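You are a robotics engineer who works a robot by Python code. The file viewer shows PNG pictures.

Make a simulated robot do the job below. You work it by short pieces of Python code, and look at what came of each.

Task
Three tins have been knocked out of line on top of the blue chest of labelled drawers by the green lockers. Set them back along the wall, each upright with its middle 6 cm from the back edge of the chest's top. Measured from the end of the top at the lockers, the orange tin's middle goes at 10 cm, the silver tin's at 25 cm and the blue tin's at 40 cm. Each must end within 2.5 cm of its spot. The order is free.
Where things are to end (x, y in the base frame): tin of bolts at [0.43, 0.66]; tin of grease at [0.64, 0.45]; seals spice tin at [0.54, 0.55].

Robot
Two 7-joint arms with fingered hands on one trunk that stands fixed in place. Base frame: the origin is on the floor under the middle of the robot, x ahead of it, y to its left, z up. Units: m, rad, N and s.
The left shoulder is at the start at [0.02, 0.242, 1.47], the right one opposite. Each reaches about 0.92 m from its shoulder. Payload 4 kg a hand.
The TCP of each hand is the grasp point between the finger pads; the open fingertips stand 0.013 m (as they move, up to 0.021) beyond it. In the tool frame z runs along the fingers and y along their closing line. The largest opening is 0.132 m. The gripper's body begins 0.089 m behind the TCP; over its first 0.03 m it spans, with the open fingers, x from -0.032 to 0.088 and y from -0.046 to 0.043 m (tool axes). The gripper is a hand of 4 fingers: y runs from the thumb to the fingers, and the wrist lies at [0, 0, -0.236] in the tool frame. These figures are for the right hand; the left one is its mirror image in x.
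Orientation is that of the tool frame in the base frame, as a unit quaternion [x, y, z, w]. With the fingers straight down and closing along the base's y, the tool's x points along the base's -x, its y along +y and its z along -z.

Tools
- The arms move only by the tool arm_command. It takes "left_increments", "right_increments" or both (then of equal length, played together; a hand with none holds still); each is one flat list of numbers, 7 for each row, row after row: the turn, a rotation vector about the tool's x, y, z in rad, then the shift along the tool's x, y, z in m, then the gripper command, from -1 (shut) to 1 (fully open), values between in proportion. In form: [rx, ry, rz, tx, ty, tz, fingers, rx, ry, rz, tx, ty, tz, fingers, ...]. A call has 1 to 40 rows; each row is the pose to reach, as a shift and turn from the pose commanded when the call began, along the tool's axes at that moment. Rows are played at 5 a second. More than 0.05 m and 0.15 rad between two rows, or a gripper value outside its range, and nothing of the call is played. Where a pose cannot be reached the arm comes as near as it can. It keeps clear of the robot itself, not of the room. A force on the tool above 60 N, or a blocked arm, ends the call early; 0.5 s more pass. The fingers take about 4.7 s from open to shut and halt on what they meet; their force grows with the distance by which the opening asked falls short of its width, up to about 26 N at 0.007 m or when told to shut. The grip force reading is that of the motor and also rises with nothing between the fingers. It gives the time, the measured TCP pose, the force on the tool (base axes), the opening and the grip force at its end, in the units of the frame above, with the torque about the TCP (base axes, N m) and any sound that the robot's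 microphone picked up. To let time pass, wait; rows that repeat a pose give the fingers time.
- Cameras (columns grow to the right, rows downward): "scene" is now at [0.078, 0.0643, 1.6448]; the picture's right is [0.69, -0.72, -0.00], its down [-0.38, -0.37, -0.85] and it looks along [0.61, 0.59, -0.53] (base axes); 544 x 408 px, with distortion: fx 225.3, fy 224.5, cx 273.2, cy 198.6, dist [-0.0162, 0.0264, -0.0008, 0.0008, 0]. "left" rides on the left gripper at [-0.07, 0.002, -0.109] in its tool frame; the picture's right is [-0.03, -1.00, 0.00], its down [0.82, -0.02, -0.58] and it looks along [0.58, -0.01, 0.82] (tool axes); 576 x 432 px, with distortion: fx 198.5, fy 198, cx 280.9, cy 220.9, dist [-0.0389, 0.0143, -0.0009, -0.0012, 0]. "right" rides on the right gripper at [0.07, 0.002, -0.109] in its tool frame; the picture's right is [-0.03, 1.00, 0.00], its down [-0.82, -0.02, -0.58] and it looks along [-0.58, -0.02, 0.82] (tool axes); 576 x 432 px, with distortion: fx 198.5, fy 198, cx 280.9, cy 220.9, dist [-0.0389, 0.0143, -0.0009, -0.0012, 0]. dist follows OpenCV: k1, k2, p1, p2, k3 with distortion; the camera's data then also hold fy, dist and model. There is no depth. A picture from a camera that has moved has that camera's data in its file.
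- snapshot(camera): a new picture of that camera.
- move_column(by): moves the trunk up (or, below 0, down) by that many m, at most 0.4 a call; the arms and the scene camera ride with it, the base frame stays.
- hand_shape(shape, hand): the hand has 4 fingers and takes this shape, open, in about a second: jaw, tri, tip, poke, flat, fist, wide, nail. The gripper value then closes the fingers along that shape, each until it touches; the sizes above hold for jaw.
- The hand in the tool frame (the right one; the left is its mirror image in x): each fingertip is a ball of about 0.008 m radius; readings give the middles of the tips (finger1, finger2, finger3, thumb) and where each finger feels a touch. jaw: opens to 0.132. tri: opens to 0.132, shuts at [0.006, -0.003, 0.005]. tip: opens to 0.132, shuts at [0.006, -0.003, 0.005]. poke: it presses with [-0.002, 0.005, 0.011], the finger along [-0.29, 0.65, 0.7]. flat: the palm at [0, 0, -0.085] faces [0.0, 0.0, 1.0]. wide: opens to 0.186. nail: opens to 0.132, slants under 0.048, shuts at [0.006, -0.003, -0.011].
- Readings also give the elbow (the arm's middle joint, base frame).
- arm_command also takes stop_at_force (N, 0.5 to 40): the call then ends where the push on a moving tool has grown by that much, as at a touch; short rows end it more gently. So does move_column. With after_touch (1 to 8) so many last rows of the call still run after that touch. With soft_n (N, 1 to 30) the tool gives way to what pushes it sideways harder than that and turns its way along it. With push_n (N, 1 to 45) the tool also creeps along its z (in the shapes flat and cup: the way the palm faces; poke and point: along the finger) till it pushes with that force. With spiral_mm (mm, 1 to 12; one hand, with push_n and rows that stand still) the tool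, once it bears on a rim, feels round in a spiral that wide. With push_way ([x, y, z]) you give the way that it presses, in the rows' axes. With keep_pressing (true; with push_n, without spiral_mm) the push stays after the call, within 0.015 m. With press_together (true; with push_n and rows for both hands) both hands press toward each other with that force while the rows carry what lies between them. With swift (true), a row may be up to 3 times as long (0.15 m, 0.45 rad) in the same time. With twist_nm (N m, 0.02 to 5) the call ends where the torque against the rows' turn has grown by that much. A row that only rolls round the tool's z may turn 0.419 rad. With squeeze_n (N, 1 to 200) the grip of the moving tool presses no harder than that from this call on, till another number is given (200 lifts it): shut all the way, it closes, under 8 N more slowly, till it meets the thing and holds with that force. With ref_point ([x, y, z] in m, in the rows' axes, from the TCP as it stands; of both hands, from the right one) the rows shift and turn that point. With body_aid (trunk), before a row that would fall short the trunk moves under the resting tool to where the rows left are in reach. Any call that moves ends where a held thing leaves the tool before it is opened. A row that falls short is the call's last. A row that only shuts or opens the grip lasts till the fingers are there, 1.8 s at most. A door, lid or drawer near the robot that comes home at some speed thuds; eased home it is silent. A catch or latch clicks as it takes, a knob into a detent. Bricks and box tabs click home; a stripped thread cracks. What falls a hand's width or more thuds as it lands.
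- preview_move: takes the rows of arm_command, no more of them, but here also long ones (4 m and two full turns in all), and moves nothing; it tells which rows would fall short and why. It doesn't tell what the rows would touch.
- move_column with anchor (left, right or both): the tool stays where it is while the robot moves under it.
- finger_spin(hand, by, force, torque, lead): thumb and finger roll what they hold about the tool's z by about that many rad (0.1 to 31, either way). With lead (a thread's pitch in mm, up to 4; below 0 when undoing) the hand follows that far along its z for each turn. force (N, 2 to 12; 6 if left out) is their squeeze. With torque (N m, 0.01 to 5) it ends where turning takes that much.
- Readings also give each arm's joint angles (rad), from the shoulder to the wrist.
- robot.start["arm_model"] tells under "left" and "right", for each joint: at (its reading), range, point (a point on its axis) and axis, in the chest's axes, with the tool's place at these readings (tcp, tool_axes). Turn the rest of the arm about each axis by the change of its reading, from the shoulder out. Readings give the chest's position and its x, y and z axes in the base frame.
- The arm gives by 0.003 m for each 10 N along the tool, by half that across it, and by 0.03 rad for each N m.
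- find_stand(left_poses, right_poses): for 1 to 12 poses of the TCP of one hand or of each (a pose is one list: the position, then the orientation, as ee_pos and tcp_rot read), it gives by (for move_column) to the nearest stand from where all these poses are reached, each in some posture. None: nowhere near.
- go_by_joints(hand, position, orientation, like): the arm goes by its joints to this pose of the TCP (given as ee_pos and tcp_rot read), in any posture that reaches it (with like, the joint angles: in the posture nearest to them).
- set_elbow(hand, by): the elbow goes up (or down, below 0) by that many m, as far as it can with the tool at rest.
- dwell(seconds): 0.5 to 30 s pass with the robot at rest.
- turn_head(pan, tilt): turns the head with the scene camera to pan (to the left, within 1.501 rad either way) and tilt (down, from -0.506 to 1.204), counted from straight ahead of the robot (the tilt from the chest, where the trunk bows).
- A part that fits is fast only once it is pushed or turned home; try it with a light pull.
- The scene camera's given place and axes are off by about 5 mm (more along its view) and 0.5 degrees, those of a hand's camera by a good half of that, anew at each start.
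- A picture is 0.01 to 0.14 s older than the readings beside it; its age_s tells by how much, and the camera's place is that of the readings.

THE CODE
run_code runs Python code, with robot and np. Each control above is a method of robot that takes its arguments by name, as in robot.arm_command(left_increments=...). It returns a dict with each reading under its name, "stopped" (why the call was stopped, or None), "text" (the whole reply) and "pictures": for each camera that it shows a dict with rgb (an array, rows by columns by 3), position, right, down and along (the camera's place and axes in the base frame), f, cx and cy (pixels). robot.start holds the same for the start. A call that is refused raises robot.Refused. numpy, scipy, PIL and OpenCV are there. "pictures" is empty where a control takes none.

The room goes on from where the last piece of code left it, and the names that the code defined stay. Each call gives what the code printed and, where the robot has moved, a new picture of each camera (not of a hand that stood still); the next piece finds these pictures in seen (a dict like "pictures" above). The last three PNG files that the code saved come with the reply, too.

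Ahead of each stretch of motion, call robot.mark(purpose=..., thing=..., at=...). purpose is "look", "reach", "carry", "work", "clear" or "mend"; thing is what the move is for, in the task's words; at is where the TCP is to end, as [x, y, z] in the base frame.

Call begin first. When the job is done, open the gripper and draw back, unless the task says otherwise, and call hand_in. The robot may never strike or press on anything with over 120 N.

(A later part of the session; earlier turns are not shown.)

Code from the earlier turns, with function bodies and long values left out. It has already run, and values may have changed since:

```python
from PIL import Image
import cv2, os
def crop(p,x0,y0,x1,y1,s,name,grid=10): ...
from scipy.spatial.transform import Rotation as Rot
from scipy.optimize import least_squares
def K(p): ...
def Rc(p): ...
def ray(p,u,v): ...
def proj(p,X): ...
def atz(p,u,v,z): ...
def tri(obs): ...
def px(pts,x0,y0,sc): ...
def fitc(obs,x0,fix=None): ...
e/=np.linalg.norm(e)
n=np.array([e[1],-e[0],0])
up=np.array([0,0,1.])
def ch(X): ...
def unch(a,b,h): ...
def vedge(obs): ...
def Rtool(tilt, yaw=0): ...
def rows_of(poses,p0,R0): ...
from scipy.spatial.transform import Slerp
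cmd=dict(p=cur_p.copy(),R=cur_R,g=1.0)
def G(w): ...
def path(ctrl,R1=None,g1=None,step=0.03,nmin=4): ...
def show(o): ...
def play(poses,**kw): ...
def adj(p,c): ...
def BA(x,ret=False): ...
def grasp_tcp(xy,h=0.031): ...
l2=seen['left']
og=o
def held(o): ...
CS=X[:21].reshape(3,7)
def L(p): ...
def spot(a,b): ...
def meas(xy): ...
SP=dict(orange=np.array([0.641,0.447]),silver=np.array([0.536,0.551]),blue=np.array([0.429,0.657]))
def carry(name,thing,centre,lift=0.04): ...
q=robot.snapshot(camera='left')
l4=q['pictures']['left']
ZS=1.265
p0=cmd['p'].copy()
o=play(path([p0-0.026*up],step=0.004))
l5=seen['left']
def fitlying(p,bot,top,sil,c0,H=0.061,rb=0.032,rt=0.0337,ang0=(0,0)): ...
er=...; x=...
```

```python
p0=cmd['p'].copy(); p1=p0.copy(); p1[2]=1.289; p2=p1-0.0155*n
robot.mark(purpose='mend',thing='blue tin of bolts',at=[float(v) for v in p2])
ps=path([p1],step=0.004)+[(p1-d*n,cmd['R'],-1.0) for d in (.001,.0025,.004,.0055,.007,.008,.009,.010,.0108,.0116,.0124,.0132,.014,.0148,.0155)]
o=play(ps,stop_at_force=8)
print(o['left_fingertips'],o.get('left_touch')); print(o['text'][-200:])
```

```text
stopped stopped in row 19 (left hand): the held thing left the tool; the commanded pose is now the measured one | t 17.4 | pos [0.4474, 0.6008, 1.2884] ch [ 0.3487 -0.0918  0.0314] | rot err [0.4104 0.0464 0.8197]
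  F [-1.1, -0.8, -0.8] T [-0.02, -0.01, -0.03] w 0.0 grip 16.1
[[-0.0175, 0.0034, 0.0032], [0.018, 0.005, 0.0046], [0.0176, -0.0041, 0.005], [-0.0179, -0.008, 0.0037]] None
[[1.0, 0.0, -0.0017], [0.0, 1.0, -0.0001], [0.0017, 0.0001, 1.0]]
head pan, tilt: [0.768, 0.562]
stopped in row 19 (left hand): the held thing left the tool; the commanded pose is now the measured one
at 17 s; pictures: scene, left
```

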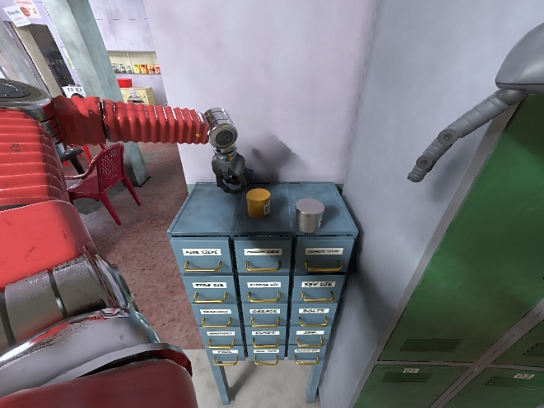

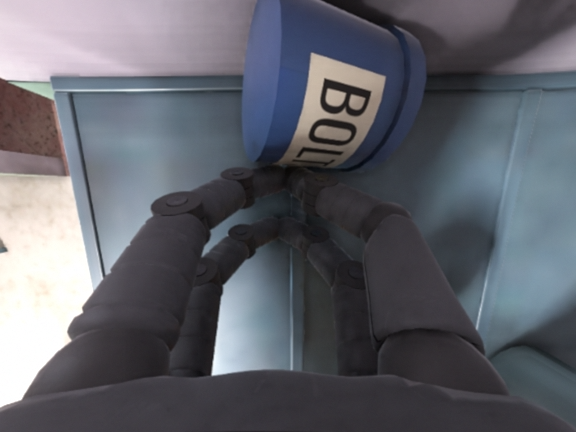

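```python
l6=robot.snapshot(camera='left')['pictures']['left']
crop(l6,200,0,460,220,5,'a.png',10)
x,ax,er=fitlying(L(seen['left']),[(257,5),(244,60),(243,120),(252,160),(281,25),(278,90),(267,140)],[(420,42),(426,75),(415,120),(395,150),(372,166)],[(340,8),(380,26)],unch(.325,-.038,.05),ang0=(0,-.5))
print(ch(x[:3]),np.degrees(x[3:]),er)
```

```text
[ 0.3301 -0.0384  0.0474] [ -0.8538 -20.2943] 0.6976364546476358
at 17 s; pictures: a.png
```

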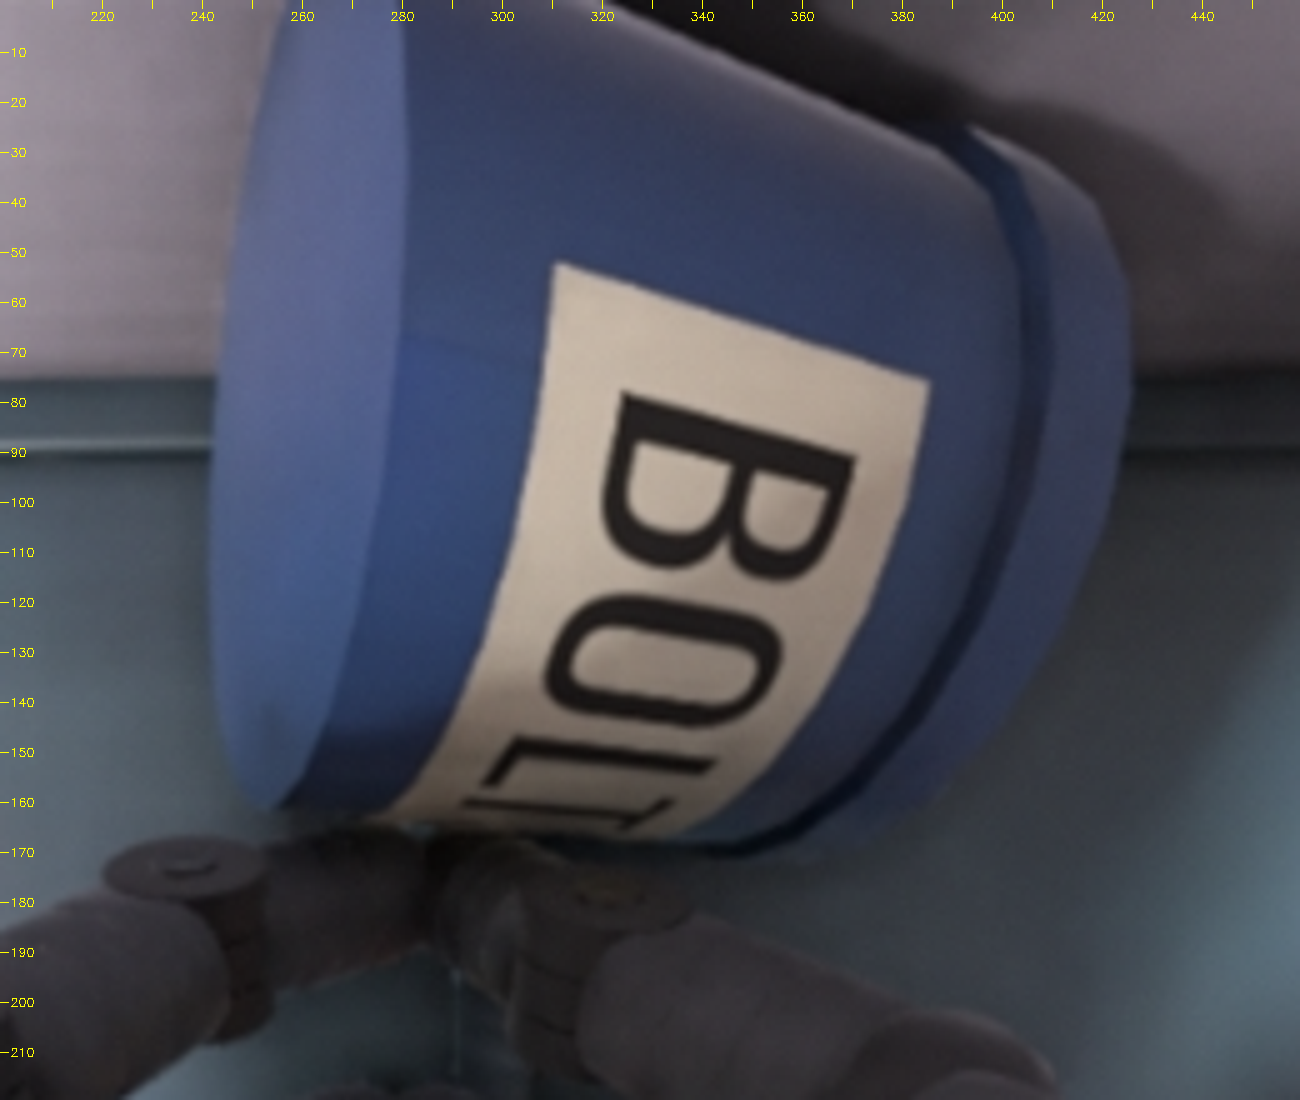

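```python
p0=cmd['p'].copy()
robot.mark(purpose='mend',thing='blue tin of bolts',at=[float(v) for v in p0-0.005*n])
o=play([(p0-d*n,cmd['R'],-1.0) for d in (.0008,.0016,.0024,.0032,.004,.005)])
print(o['left_fingertips'],o.get('left_touch')); print(o['text'][-150:])
```

```text
stopped None | t 19.2 | pos [0.4433, 0.598, 1.2884] ch [ 0.3495 -0.0967  0.0314] | rot err [0.4104 0.0464 0.8197]
  F [-0.9, 0.6, 0.1] T [-0.02, -0.01, 0.01] w 0.0 grip 2.9
[[-0.0177, 0.0043, 0.0053], [0.0176, 0.0052, 0.006], [0.0175, -0.0061, 0.0051], [-0.0179, -0.008, 0.0042]] None
chest position: [0.0005, -0.0001, 1.4684]
chest axes: [[1.0, 0.0, -0.0017], [0.0, 1.0, -0.0001], [0.0017, 0.0001, 1.0]]
head pan, tilt: [0.768, 0.562]
at 19 s; pictures: scene, left
```

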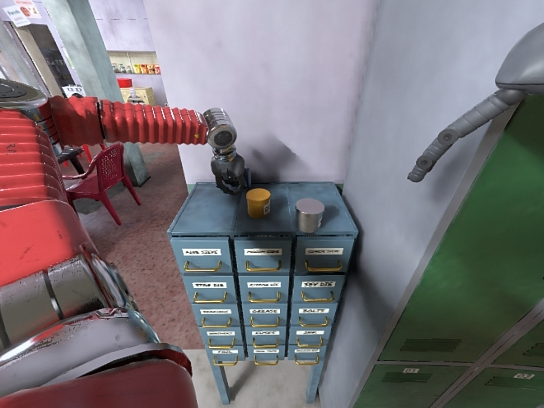

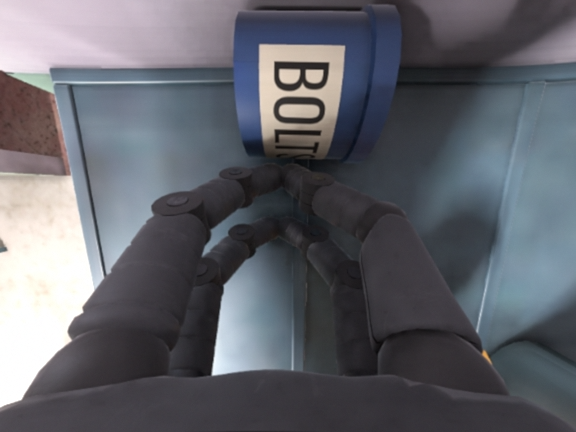

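```python
l7=seen['left']
l8=robot.snapshot(camera='left')['pictures']['left']
print(np.abs(cv2.blur(l8['rgb'].astype(float)-l7['rgb'],(5,5))[:170,230:410]).max())
crop(l8,200,0,460,220,5,'a.png',10)
x,ax,er=fitlying(L(l8),[(236,16),(233,60),(238,120),(244,154)],[(398,12),(400.5,45),(391,100),(372,155)],[(260,10),(350,10),(255,157),(335,160)],unch(.335,-.038,.04))
print(ch(x[:3]),x[:3],np.degrees(x[3:]),er)
print(o['text'][:600])
```

```text
17.04
[ 0.3341 -0.0402  0.0396] [0.4947 0.6261 1.2966] [-1.3407  2.6114] 0.8664241702723702
clock: 19.2
left_ee_pos: [0.4433, 0.598, 1.2884]
left_tcp_rot: [-0.358, 0.908, 0.079, 0.201]
left_contact_force: [-0.9, 0.6, 0.1]
left_wrist_torque: [-0.02, -0.01, 0.01]
left_width: 0.0
left_grasp_force: 2.9
left_shape: jaw
left_fingertips: [[-0.0177, 0.0043, 0.0053], [0.0176, 0.0052, 0.006], [0.0175, -0.0061, 0.0051], [-0.0179, -0.008, 0.0042]]
left_joint angles: [-0.005, 1.84, -0.115, 1.873, -1.747, 1.171, -0.433]
left_elbow: [0.0511, 0.5853, 1.5605]
right_ee_pos: [0.3981, 0.0368, 1.5278]
right_tcp_rot: [0.0, 1.0, -0.001, -0.001]
right_contact_force: [0.1, 0.2, -0.7]
right_wrist_torque: [-0.
at 19 s; pictures: a.png
```

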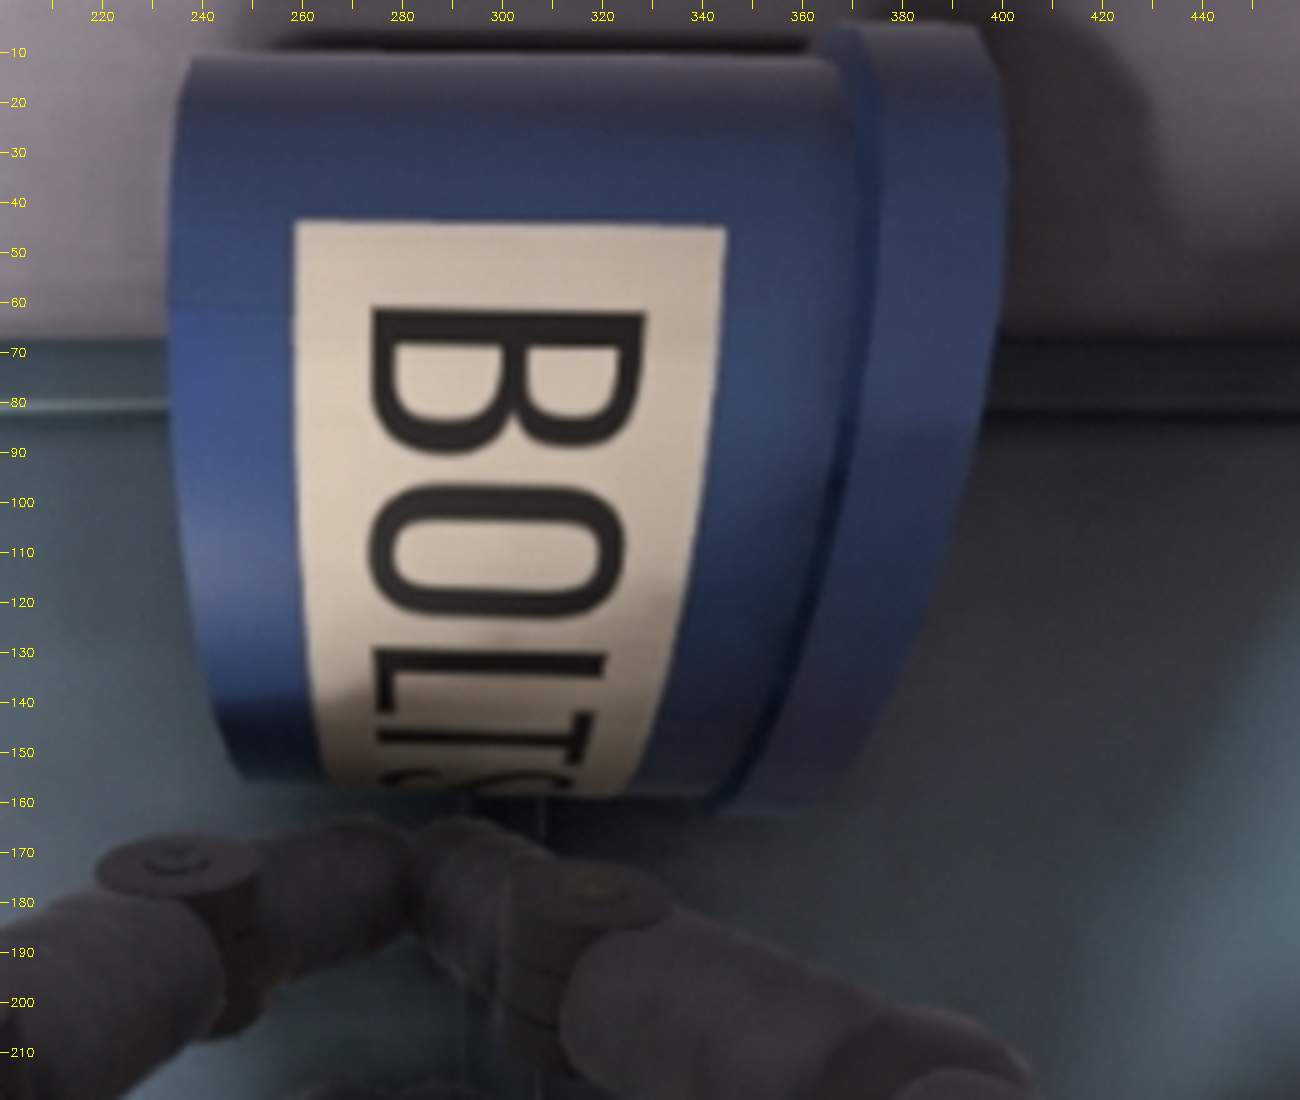

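```python
# finger knuckles in the tool frame, from the hand camera
def tool_pt(p,o,u,v,x=-0.026):
    R=Rot.from_quat(o['left_tcp_rot']); q=L(p); C=R.inv().apply(q['position']-o['left_ee_pos']); d=R.inv().apply(ray(q,u,v)); return C+d*(x-C[0])/d[0]
for nm,uv in (('open',[(127,175),(96,212)]),('0.10',[(141,175),(88,214)]),('0.055',[(177,174),(116,208)]),('0',[(235,172),(177,200)])):
    print(nm,[tool_pt(l2,og,*u) for u in uv])
bot=px([(180,100),(168,200),(167,330),(178,510),(205,660),(240,775)],200,0,5); top=px([(998,75),(1009,165),(1003,290),(985,430),(955,570),(912,690),(862,778)],200,0,5); sil=px([(220,57),(800,58),(270,783),(690,797)],200,0,5)
for H in (.058,.059,.060,.061,.062):
    x,ax,er=fitlying(L(l8),bot,top,sil,unch(.335,-.038,.04),H=H); print(H,ch(x[:3]),x[:3],np.degrees(x[3:]),er)
```

```text
open [array([-0.026 ,  0.0707, -0.0185]), array([-0.026 ,  0.061 , -0.0503])]
0.10 [array([-0.026 ,  0.0642, -0.0182]), array([-0.026 ,  0.0626, -0.0516])]
0.055 [array([-0.026 ,  0.048 , -0.0162]), array([-0.026 ,  0.056 , -0.0475])]
0 [array([-0.026 ,  0.021 , -0.0123]), array([-0.026 ,  0.0372, -0.0411])]
0.058 [ 0.3337 -0.0413  0.043 ] [0.4942 0.6251 1.3   ] [-0.996   4.5227] 1.433154330456436
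0.059 [ 0.3336 -0.0408  0.0419] [0.4946 0.6253 1.2989] [-0.9466  4.2784] 1.2134250104726028
0.06 [ 0.3335 -0.0404  0.0408] [0.495  0.6256 1.2978] [-0.8975  4.0311] 1.0121899282553786
0.061 [ 0.3334 -0.04    0.0397] [0.4953 0.6258 1.2967] [-0.8493  3.7727] 0.8377871681002993
0.062 [ 0.3333 -0.0395  0.0386] [0.4957 0.626  1.2956] [-0.8008  3.5106] 0.704565417118678
at 19 s; pictures: none, as the robot has not moved
```

```python
for H,rb_,rt_ in ((.060,.031,.033),(.061,.031,.033),(.062,.031,.033),(.062,.0315,.0335),(.063,.0315,.0335),(.064,.032,.034)):
    x,ax,er=fitlying(L(l8),bot,top,sil,unch(.335,-.038,.04),H=H,rb=rb_,rt=rt_); print(H,rb_,ch(x[:3]),x[:3],np.degrees(x[3:]),er)
Hb,rB=0.062,0.0315
x,ax,er=fitlying(L(l8),bot,top,sil,unch(.335,-.038,.04),H=Hb,rb=rB,rt=.0335); cL=x[:3]
def frame(y,z):
    y=y/np.linalg.norm(y); z=z-(z@y)*y; z/=np.linalg.norm(z); return Rot.from_matrix(np.array([np.cross(y,z),y,z]).T)
axl=ax.copy(); axl[2]=np.sin(np.radians(2.6))
Re=frame(-axl,np.sin(np.radians(33))*n-np.cos(np.radians(33))*up); ze=Re.apply([0,0,1])
D=0.018; pe=cL-(D+0.005)*ze
def tip_pose(xy,alpha,psi,D=D,zs=1.264):
    a=np.radians(alpha); ps_=np.radians(psi); w=np.cos(ps_)*e-np.sin(ps_)*n  # horizontal, toward the hand
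    f=np.cos(a)*w+np.sin(a)*up; A=-np.sin(a)*w+np.cos(a)*up
    piv=np.r_[xy,zs]-rB*w; c=piv+rB*f+Hb/2*A
    return c+(D+0.005)*f,frame(-A,-f),w,c
pt,Rt,w,ct=tip_pose(SP['blue'],28,30)
print(ch(pe),ch(pt),ch(ct),np.degrees((Re.inv()*Rt).magnitude()))
sl=Slerp([0,1],Rot.concatenate([Re,Rt]))
print(robot.preview_move(left_increments=rows_of([(pe,Re,-1)]+[(pe+(pt-pe)*u+0.015*up,sl(u),-1) for u in (.25,.5,.75,1)]+[(pt,Rt,-1),(pt+0.06*w,Rt,-1)],cmd['p'],cmd['R']))['text'])
```

```text
0.06 0.031 [ 0.3339 -0.0409  0.042 ] [0.4943 0.6255 1.299 ] [-0.7112  3.3288] 0.7018516120126542
0.061 0.031 [ 0.3338 -0.0405  0.0409] [0.4947 0.6257 1.2979] [-0.6623  3.0533] 0.6355603902409149
0.062 0.031 [ 0.3337 -0.0401  0.0399] [0.495  0.626  1.2969] [-0.6131  2.7687] 0.6518018344347796
0.062 0.0315 [ 0.3336 -0.0398  0.0391] [0.4954 0.6261 1.2961] [-0.6682  3.0669] 0.6349449428900601
0.063 0.0315 [ 0.3335 -0.0393  0.0381] [0.4957 0.6263 1.2951] [-0.623   2.7858] 0.6506782180511524
0.064 0.032 [ 0.3332 -0.0386  0.0363] [0.4964 0.6266 1.2933] [-0.6309  2.803 ] 0.6496248300355041
[ 0.3346 -0.0523  0.0584] [ 0.4037 -0.0671  0.06  ] [ 0.3861 -0.057   0.0492] 65.0154176515628
every row is in reach
left fingertips at the last pose, as now bent (base frame): [[0.377, 0.69, 1.31], [0.367, 0.655, 1.309], [0.373, 0.654, 1.319], [0.383, 0.688, 1.321]]
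at 19 s; pictures: scene
```

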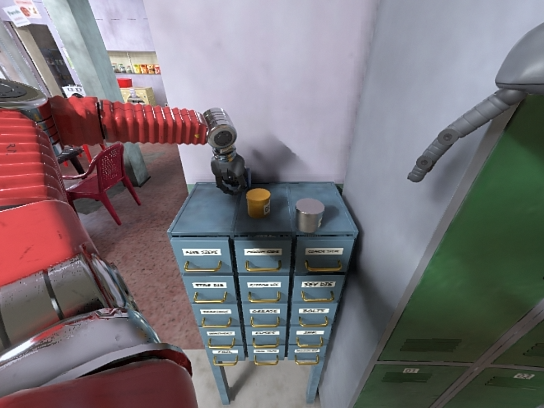

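```python
robot.mark(purpose='mend',thing='blue tin of bolts',at=[float(v) for v in pe])
o=play(path([pe-0.052*n],Re,G(0.088),nmin=14))
if not o['stopped'] and o['left_width']>0.082:
    o=play(path([pe],step=0.016))
print(o['left_fingertips'],o.get('left_touch'))
```

```text
stopped None | t 22.5 | pos [0.4477, 0.5813, 1.3144] ch [ 0.3344 -0.1052  0.0574] | rot err [ 2.417  -7.9436 -0.5688]
  F [-0.3, 0.2, 0.2] T [0.02, 0.05, -0.01] w 0.0621 grip 0.1
[[-0.018, 0.0385, 0.0063], [0.0179, 0.039, 0.0058], [0.0176, -0.0384, 0.0045], [-0.0183, -0.0401, 0.0049]] None
at 23 s; pictures: scene, left
```

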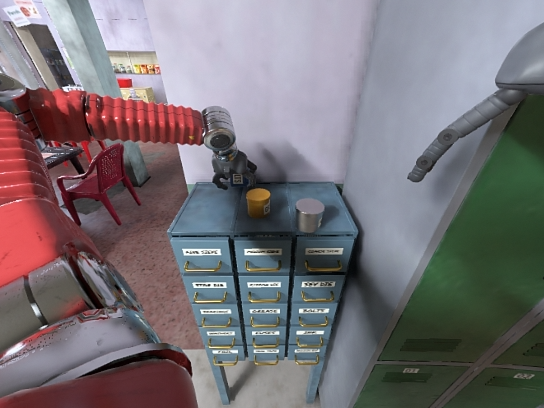

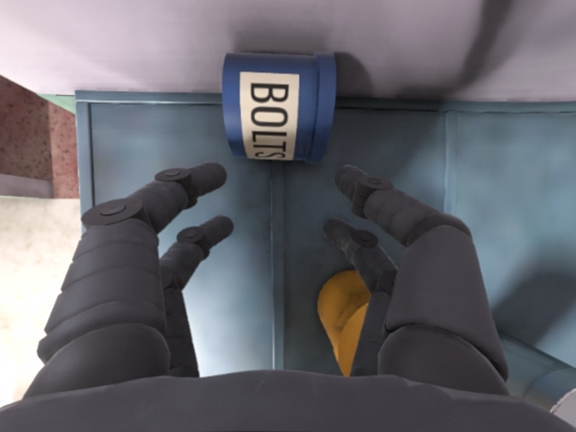

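```python
l9=robot.snapshot(camera='left')['pictures']['left']
x,ax2,er=fitlying(L(l9),[(224,62),(222,90),(226,130),(233,156)],[(335.5,62),(336,90),(331,130),(322,160)],[(240,53.5),(305,55),(242,158.5),(300,161)],cL,H=Hb,rb=rB,rt=.0335)
print(ch(x[:3]),np.degrees(x[3:]),er, tool_pt(l9,o,174,174))
if np.linalg.norm(x[:3]-cL)<0.005:
    o=play(path([pe],step=0.012),stop_at_force=6)
    print(o['left_fingertips'],o.get('left_touch'))
```

```text
[ 0.3345 -0.0399  0.0382] [-1.014   2.3892] 0.4258081468245246 [-0.026   0.0491 -0.0184]
stopped None | t 25.5 | pos [0.4848, 0.619, 1.3163] ch [ 0.3358 -0.0523  0.0593] | rot err [ 2.4249 -7.8063 -0.8325]
  F [-0.1, 0.3, -0.2] T [0.01, -0.02, 0.01] w 0.0855 grip 0.0
[[-0.0179, 0.0527, 0.006], [0.0181, 0.0523, 0.0053], [0.0175, -0.0524, 0.005], [-0.0181, -0.0514, 0.0051]] None
at 26 s; pictures: scene, left
```

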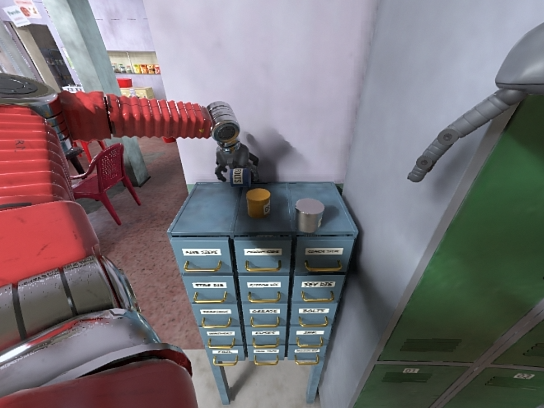

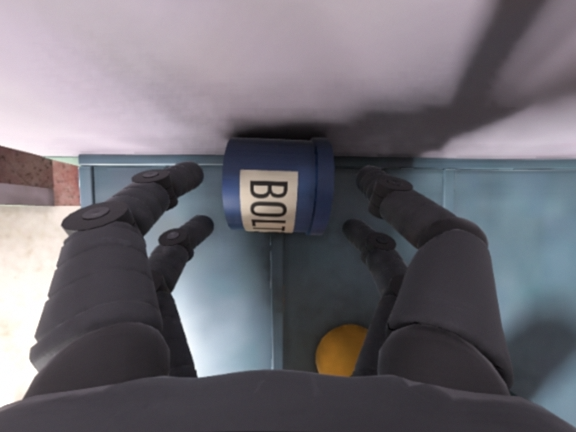

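```python
l10=seen['left']; crop(l10,160,110,400,270,5,'a.png')
x,ax2,er=fitlying(L(l10),[(229,141),(222.5,165),(222,195),(228,224)],[(330,141),(334,165),(333,200),(327,231)],[(240,138.5),(305,139.5),(240,230),(300,233)],cL,H=Hb,rb=rB,rt=.0335)
print(ch(x[:3]),np.degrees(x[3:]),er)
R=Rot.from_quat(o['left_tcp_rot']); print('tin centre in tool',R.inv().apply(x[:3]-o['left_ee_pos']),R.inv().apply(cL-o['left_ee_pos']))
for f in o['left_fingertips']: print(proj(L(l10),R.apply(f)+o['left_ee_pos']),proj(l10,R.apply(f)+o['left_ee_pos']))
```

```text
[ 0.3321 -0.0384  0.0383] [-0.8998  4.9792] 0.4267630101745998
tin centre in tool [-0.0003 -0.0027  0.0253] [ 0.0004 -0.0013  0.0238]
[[183.9422 172.0721]] [[192.2785 181.2363]]
[[197.5383 223.0597]] [[204.0277 228.3385]]
[[351.1124 225.6633]] [[349.5453 230.7355]]
[[363.1231 176.5134]] [[360.5793 185.3557]]
at 26 s; pictures: a.png
```

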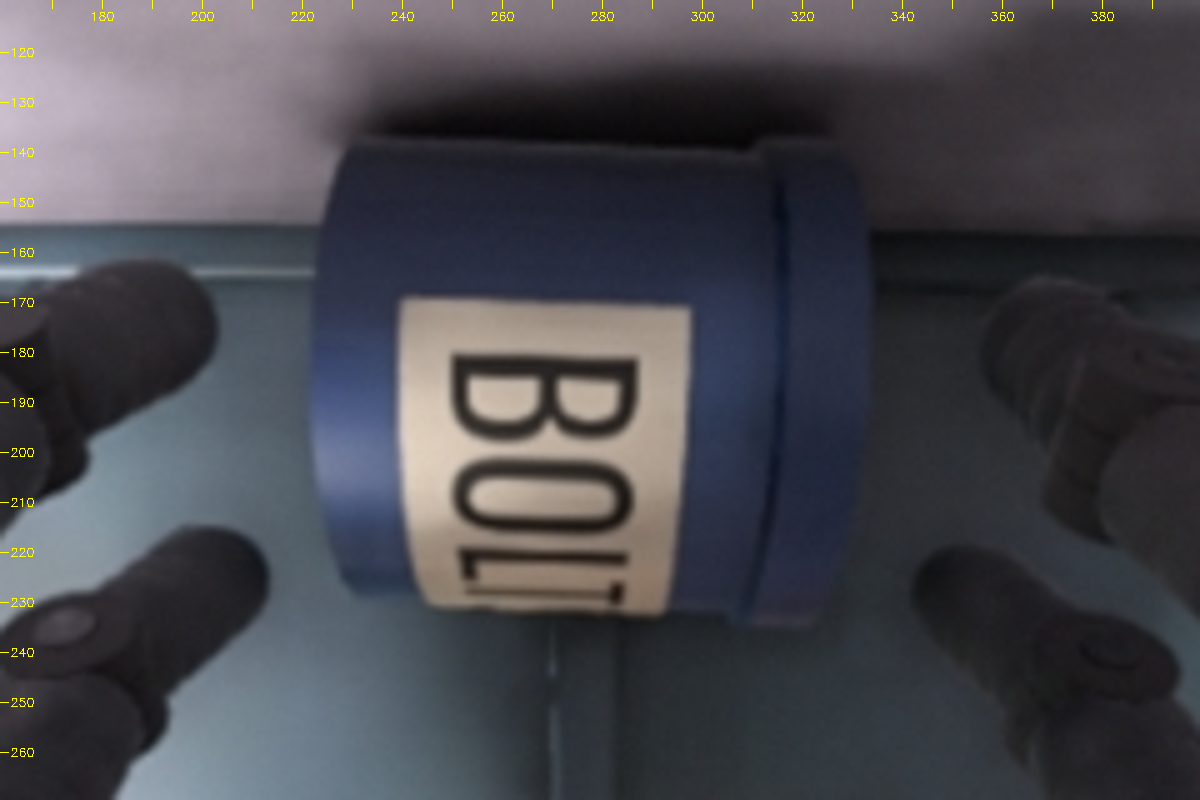

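```python
CS[1,:3]=[-0.0013,0.0018,0.007]
pe2=pe+Re.apply([-0.0012,0,0.004])
robot.mark(purpose='mend',thing='blue tin of bolts',at=[float(v) for v in pe2])
o=play(path([pe2],g1=G(0.072),nmin=3)+[(pe2,Re,G(0.055))]*2)
print(o['left_fingertips'],o.get('left_touch'))
```

```text
stopped None | t 28.0 | pos [0.4882, 0.6226, 1.3109] ch [ 0.3361 -0.0473  0.0539] | rot err [ 2.4249 -7.8063 -0.8325]
  F [0.0, 0.7, 0.4] T [-0.04, 0.01, 0.04] w 0.0573 grip 8.4
[[-0.0178, 0.0358, 0.005], [0.0178, 0.0369, 0.0052], [0.0183, -0.0356, 0.0049], [-0.0178, -0.0375, 0.0056]] [[-0.0182, 0.0313, 0.0053], [0.0184, 0.0309, 0.005], [0.0175, -0.0308, 0.005], [-0.0183, -0.0311, 0.0053]]
at 28 s; pictures: scene, left
```

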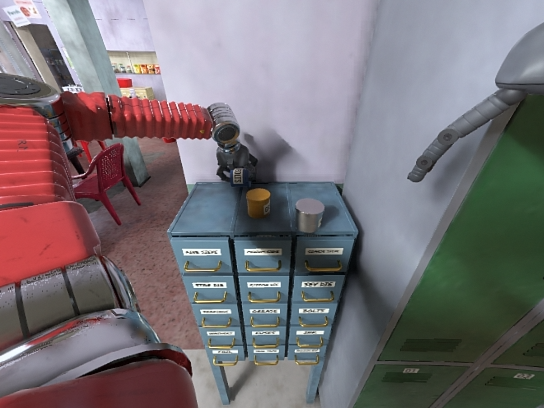

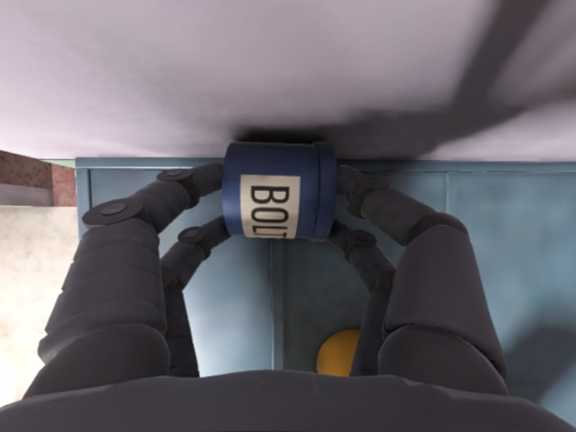

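```python
l11=seen['left']
def intool(p,o,bot,top,sil):
    R=Rot.from_quat(o['left_tcp_rot']); x,ax2,er=fitlying(L(p),bot,top,sil,R.apply([0,0,.022])+o['left_ee_pos'],H=Hb,rb=rB,rt=.0335)
    return R.inv().apply(x[:3]-o['left_ee_pos']),R.inv().apply(ax2),er
pt,Rt,w,ct=tip_pose(SP['blue'],29,30,D=0.016)
robot.mark(purpose='mend',thing='blue tin of bolts',at=[float(v) for v in pt])
o=play(path([pe2+0.016*up-0.018*n+0.006*e],step=0.008))
print(o['left_fingertips'],o.get('left_touch'))
l12=seen['left']
a=np.hstack([l11['rgb'][120:260,200:360],l12['rgb'][120:260,200:360]]); Image.fromarray(a).resize((1280,560),Image.BICUBIC).save('a.png')
```

```text
stopped None | t 29.5 | pos [0.4712, 0.6097, 1.3286] ch [ 0.3386 -0.0685  0.0716] | rot err [ 2.4249 -7.8063 -0.8325]
  F [-0.5, 1.6, -0.8] T [-0.03, 0.01, 0.06] w 0.0576 grip 8.9
[[-0.0178, 0.0358, 0.005], [0.0176, 0.0357, 0.0051], [0.0183, -0.0356, 0.0049], [-0.0178, -0.0375, 0.0056]] [[-0.0179, 0.0307, 0.0041], [0.0194, 0.0308, 0.0042], [0.0185, -0.03, 0.0051], [-0.0173, -0.0314, 0.0048]]
at 29 s; pictures: scene, left, a.png
```

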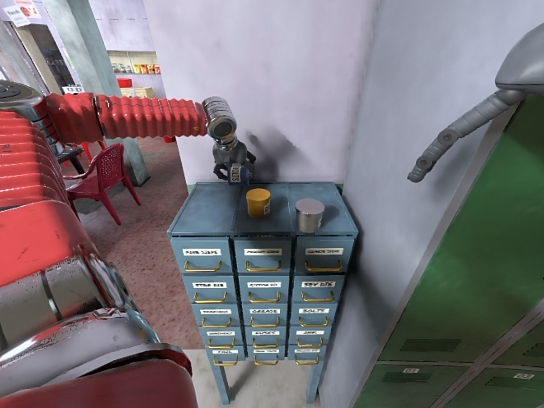

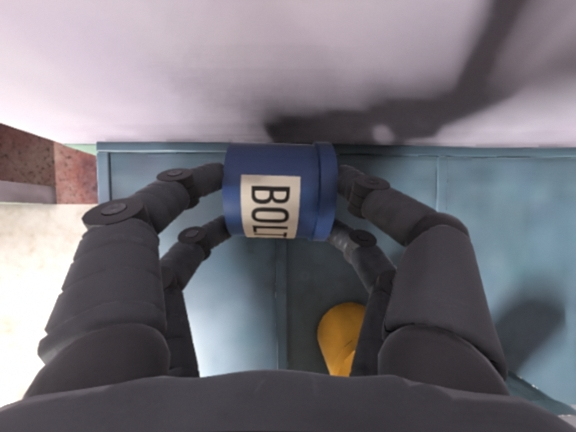

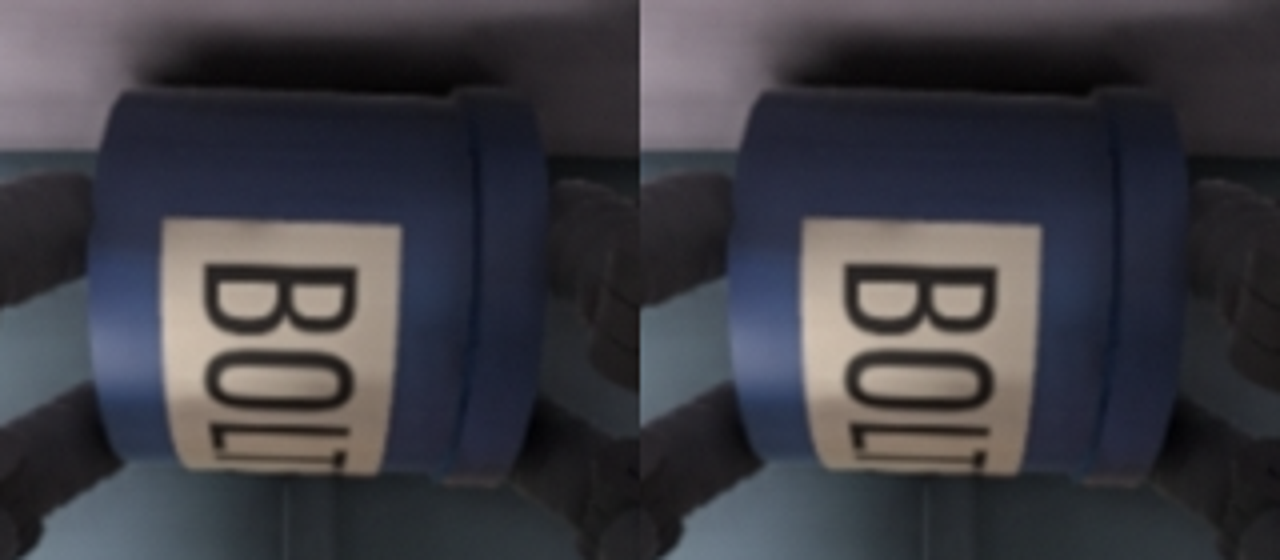

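```python
l12=seen['left']
def shift(pa,pb,box):
    x0,y0,x1,y1=box; A=cv2.cvtColor(pa['rgb'],cv2.COLOR_RGB2GRAY); B=cv2.cvtColor(pb['rgb'],cv2.COLOR_RGB2GRAY)
    A=cv2.resize(A[y0:y1,x0:x1],None,fx=4,fy=4); B=cv2.resize(B[y0-15:y1+15,x0-15:x1+15],None,fx=4,fy=4)
    m=cv2.minMaxLoc(cv2.matchTemplate(B,A,cv2.TM_CCOEFF_NORMED)); return np.array(m[3])/4-15,m[1]
print(shift(l11,l12,(235,168,305,235)))
ctool,atool,er=intool(l12,o,px([(112,110),(96,190),(88,300),(96,400),(118,450)],200,120,4),px([(528,110),(543,180),(548,300),(538,410),(524,470)],200,120,4),px([(150,92),(430,98),(140,463),(410,475)],200,120,4))
print(ctool,atool,er)
ph=np.linspace(0,2*np.pi,60)
tinpts=np.vstack([np.c_[rr*np.cos(ph),np.full(60,yy),rr*np.sin(ph)] for rr,yy in ((rB,.031),(.0335,-.031))])+[0,0,ctool[2]]
knu=np.array([[sx*.022,sy*yy,zz] for sx in (1,-1) for sy in (1,-1) for yy,zz in ((.037,.005),(.0495,-.0165),(.057,-.048))])
campts=np.array([[-.088,sy*.02,zz] for sy in (1,-1) for zz in (-.089,-.125)])
pt,Rt,w,ct=tip_pose(SP['blue'],28,30,D=ctool[2]-0.005)
ps=path([(cmd['p']+pt)/2+0.018*up-0.006*n,pt+0.008*up],Rt,step=0.012)
for p,R,g in ps:
    A=np.array([ch(v) for v in R.apply(tinpts)+p]); B=R.apply(knu)+p; Cc=np.array([ch(v) for v in R.apply(campts)+p])
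    print('tin over top %.3f off wall %.3f | knuckle %.3f | cam off wall %.3f'%(A[:,2].min()-.007,-.0075-A[:,1].max(),B[:,2].min()-.01-1.264,-.0075-Cc[:,1].max()))
print(robot.preview_move(left_increments=rows_of(ps,cmd['p'],cmd['R']))['text'])
```

```text
(array([0.5, 0. ]), 0.9874420762062073)
[-0.0008  0.0023  0.0206] [-0.0206 -0.9993 -0.0296] 0.8687823096433107
tin over top 0.014 off wall 0.015 | knuckle 0.037 | cam off wall 0.034
tin over top 0.014 off wall 0.016 | knuckle 0.036 | cam off wall 0.033
tin over top 0.013 off wall 0.016 | knuckle 0.035 | cam off wall 0.032
tin over top 0.013 off wall 0.016 | knuckle 0.034 | cam off wall 0.031
tin over top 0.012 off wall 0.017 | knuckle 0.033 | cam off wall 0.029
tin over top 0.011 off wall 0.017 | knuckle 0.031 | cam off wall 0.027
tin over top 0.011 off wall 0.016 | knuckle 0.029 | cam off wall 0.025
tin over top 0.010 off wall 0.016 | knuckle 0.026 | cam off wall 0.023
tin over top 0.009 off wall 0.015 | knuckle 0.024 | cam off wall 0.022
tin over top 0.009 off wall 0.014 | knuckle 0.021 | cam off wall 0.020
tin over top 0.009 off wall 0.013 | knuckle 0.019 | cam off wall 0.019
tin over top 0.008 off wall 0.011 | knuckle 0.017 | cam off wall 0.018
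tin over top 0.008 off wall 0.010 | knuckle 0.016 | cam off wall 0.017
tin over top 0.008 off wall 0.010 | knuckle 0.014 | cam off wall 0.017
tin over top 0.008 off wall 0.010 | knuckle 0.014 | cam off wall 0.017
every row is in reach
left fingertips at the last pose, as now bent (base frame): [[0.422, 0.677, 1.289], [0.412, 0.642, 1.289], [0.445, 0.633, 1.353], [0.455, 0.668, 1.354]]
at 29 s; pictures: scene
```

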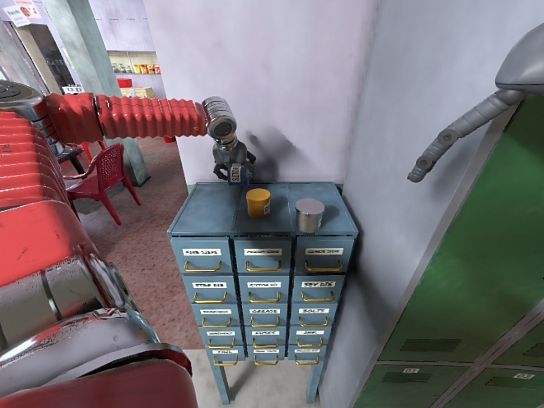

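```python
pt,Rt,w,ct=tip_pose(SP['blue']-0.002*n[:2]-0.002*e[:2],28,30,D=ctool[2]-0.005)
robot.mark(purpose='mend',thing='blue tin of bolts',at=[float(v) for v in pt])
o=play(path([(cmd['p']+pt)/2+0.022*up-0.006*n,pt+0.009*up],Rt,step=0.012,nmin=17))
print(o['left_fingertips'],o.get('left_touch'),o['left_elbow'],o['left_joint angles'])
print(shift(l11,o['pictures']['left'],(235,168,305,235)) if o['pictures'] else None)
```

```text
stopped None | t 33.1 | pos [0.4292, 0.6533, 1.325] ch [ 0.3991 -0.0685  0.068 ] | rot err [ 52.8724   6.1264 -39.596 ]
  F [0.4, 0.5, -1.0] T [0.01, 0.05, 0.03] w 0.0574 grip 8.9
[[-0.0178, 0.0358, 0.005], [0.0176, 0.0369, 0.0051], [0.0183, -0.0356, 0.0049], [-0.0178, -0.0375, 0.0056]] [[-0.0179, 0.0315, 0.0047], [0.0187, 0.0312, 0.0051], [0.0184, -0.0308, 0.0041], [-0.0174, -0.0317, 0.0055]] [-0.0638, 0.5822, 1.5075] [1.21, 1.925, -1.449, 1.621, -0.429, 0.609, -1.236]
None
at 33 s; pictures: scene, left
```

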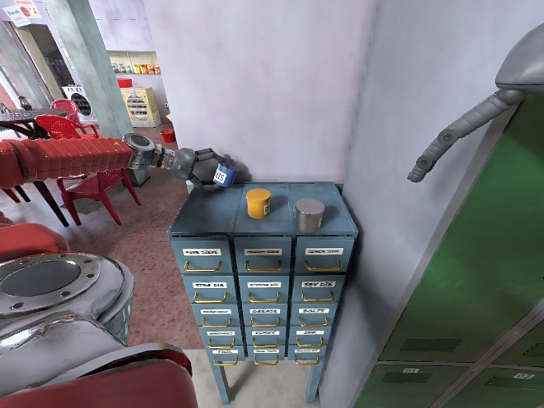

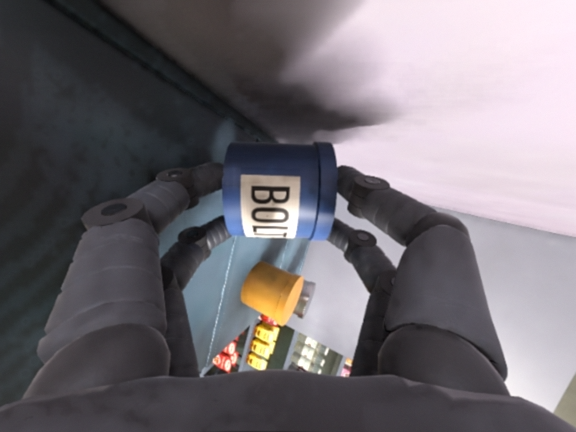

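```python
print(shift(l11,seen['left'],(235,168,305,235)))
robot.mark(purpose='mend',thing='blue tin of bolts',at=[float(v) for v in pt])
o=play([(pt+h*up,Rt,cmd['g']) for h in (.007,.005,.0035,.002,.001,0,-.001,-.002,-.003,-.004)],stop_at_force=2.0)
print(o['left_ee_pos'][2]-pt[2],o['left_fingertips'],o.get('left_touch'))
```

```text
(array([0.25, 0.  ]), 0.6306712031364441)
stopped None | t 35.4 | pos [0.4283, 0.6544, 1.3114] ch [ 0.4005 -0.0684  0.0544] | rot err [ 52.9014   6.0149 -39.5945]
  F [0.5, 0.4, -1.0] T [0.04, 0.01, 0.0] w 0.0574 grip 8.6
-0.004412645207869659 [[-0.0178, 0.0358, 0.005], [0.0176, 0.0369, 0.0051], [0.0183, -0.0356, 0.0049], [-0.0178, -0.0375, 0.0056]] [[-0.0191, 0.0304, 0.0044], [0.0182, 0.0309, 0.0045], [0.0178, -0.0307, 0.0046], [-0.0181, -0.0312, 0.0055]]
at 35 s; pictures: scene, left
```

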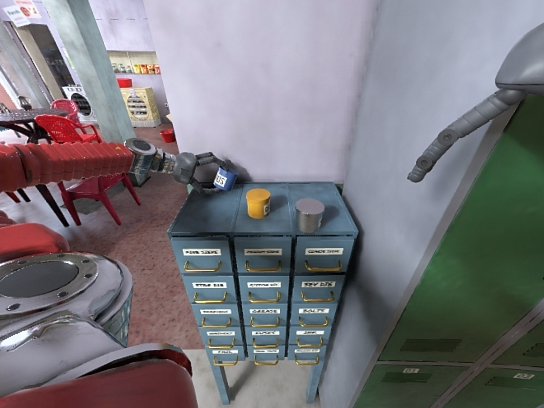

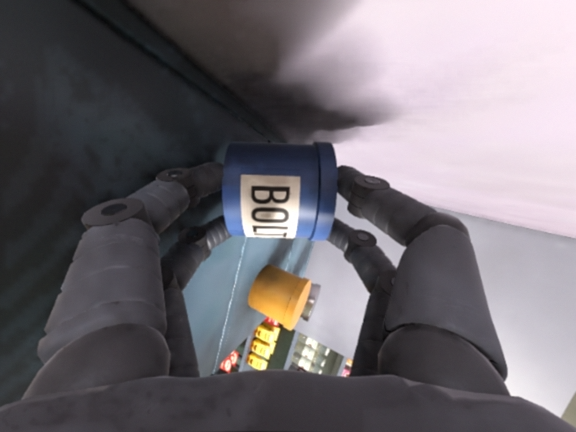

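```python
l13=seen['left']; print(shift(l11,l13,(235,168,305,235)))
o=play([(pt+h*up,Rt,cmd['g']) for h in (-.005,-.006,-.007,-.008,-.009)],stop_at_force=2.0)
print(o['left_ee_pos'][2]-pt[2],o['left_fingertips'],o.get('left_touch'))
```

```text
(array([0.25, 0.  ]), 0.6165955662727356)
stopped stopped in row 5 (left hand): the force on the tool changed by as much as was asked; the commanded pose now lies on the row's line, as far along as the tool got | t 36.8 | pos [0.4284, 0.653, 1.3106] ch [ 0.3994 -0.0693  0.0536] | rot err [ 53.048    6.0508 -39.5183]
  F [-0.1, -0.5, 0.3] T [0.03, -0.02, 0.01] w 0.0577 grip 9.6
-0.005212645207869571 [[-0.0178, 0.0358, 0.005], [0.0175, 0.0353, 0.0053], [0.0182, -0.0378, 0.0049], [-0.0178, -0.0375, 0.0056]] [[-0.0185, 0.0307, 0.005], [0.0185, 0.0307, 0.0055], [0.0186, -0.0307, 0.005], [-0.0191, -0.0327, 0.0049]]
at 37 s; pictures: scene
```

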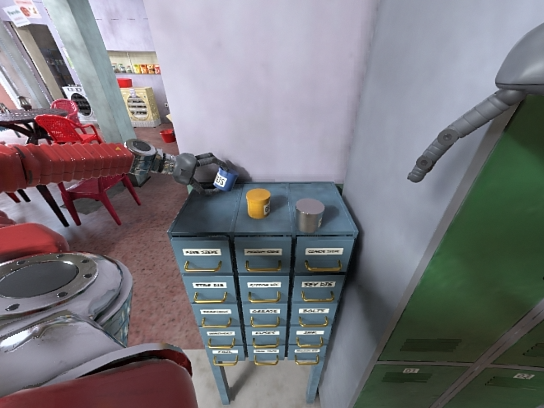

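```python
tip0=cmd['p']+cmd['R'].apply([0,0.036,0.005]); print(tip0)
def at_tip(dx,dz,alpha,wd):
    R=tip_pose(SP['blue'],alpha,30)[1]; return (tip0+dx*w+dz*up-R.apply([0,max(wd/2+0.008,0.036),0.005]),R,G(wd))
ps=[at_tip(0,0,28,wd) for wd in (.059,.062,.0655,.069,.0725,.076)]
ps2=[at_tip(*a,.076) for a in ((.003,0,29),(.007,0,31),(.011,-.0003,33),(.014,-.0012,35),(.017,-.0024,36.5),(.020,-.003,37.5),(.023,-.0033,38),(.027,-.0033,38),(.031,-.002,38))]
robot.mark(purpose='mend',thing='blue tin of bolts',at=[float(v) for v in ps2[-1][0]])
o=play(ps+ps2)
print(o['left_fingertips'],o.get('left_touch')); print(o['text'][-200:])
```

```text
[0.4164 0.6563 1.2765]
stopped None | t 40.4 | pos [0.4097, 0.6586, 1.3122] ch [ 0.4164 -0.0789  0.0552] | rot err [ 43.4344   8.9101 -38.2662]
  F [-0.7, -0.2, 0.6] T [0.02, -0.02, 0.04] w 0.0749 grip 0.0
[[-0.0185, 0.046, 0.0052], [0.0186, 0.0453, 0.0048], [0.0178, -0.0448, 0.005], [-0.0174, -0.0464, 0.0053]] None
236]
trunk travel left (down, up): [-0.695, 0.06]
chest position: [0.0006, -0.0001, 1.4686]
chest axes: [[1.0, 0.0, -0.0017], [0.0, 1.0, -0.0001], [0.0017, 0.0001, 1.0]]
head pan, tilt: [0.768, 0.562]
at 40 s; pictures: scene, left
```

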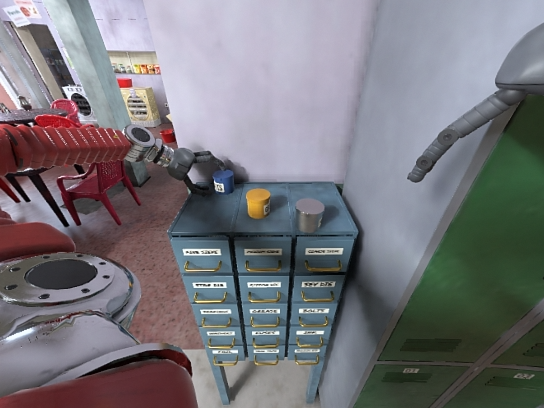

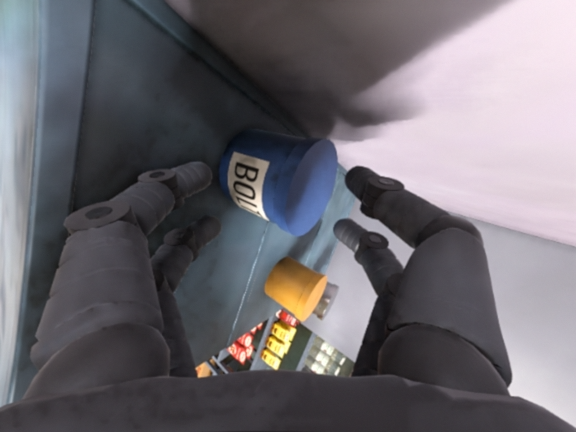

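```python
l14=seen['left']; s14=seen['scene']
def Sc(p): return adj(p,CS[0])
def overlay(p,q,cyls,box,sc,name):
    crop(p,*box,sc,name); a=np.array(Image.open(name))
    for (x,y,z,rr) in cyls:
        for u,v in proj(q,np.c_[x+rr*np.cos(ph[::2]),y+rr*np.sin(ph[::2]),np.full(30,z)]):
            cv2.circle(a,(int((u-box[0]+.5)*sc),int((v-box[1]+.5)*sc)),2,(255,0,0),-1)
    Image.fromarray(a).save(name)
cy=[(*SP['blue'],1.322,.0335),(*SP['blue'],1.26,.0315),(.436,.472,1.32,.0338),(.436,.472,1.26,.032)]
overlay(l14,L(l14),cy,(190,110,390,330),5,'a.png'); overlay(s14,Sc(s14),cy,(190,145,290,225),11,'b.png')
```

```text
at 40 s; pictures: a.png, b.png
```

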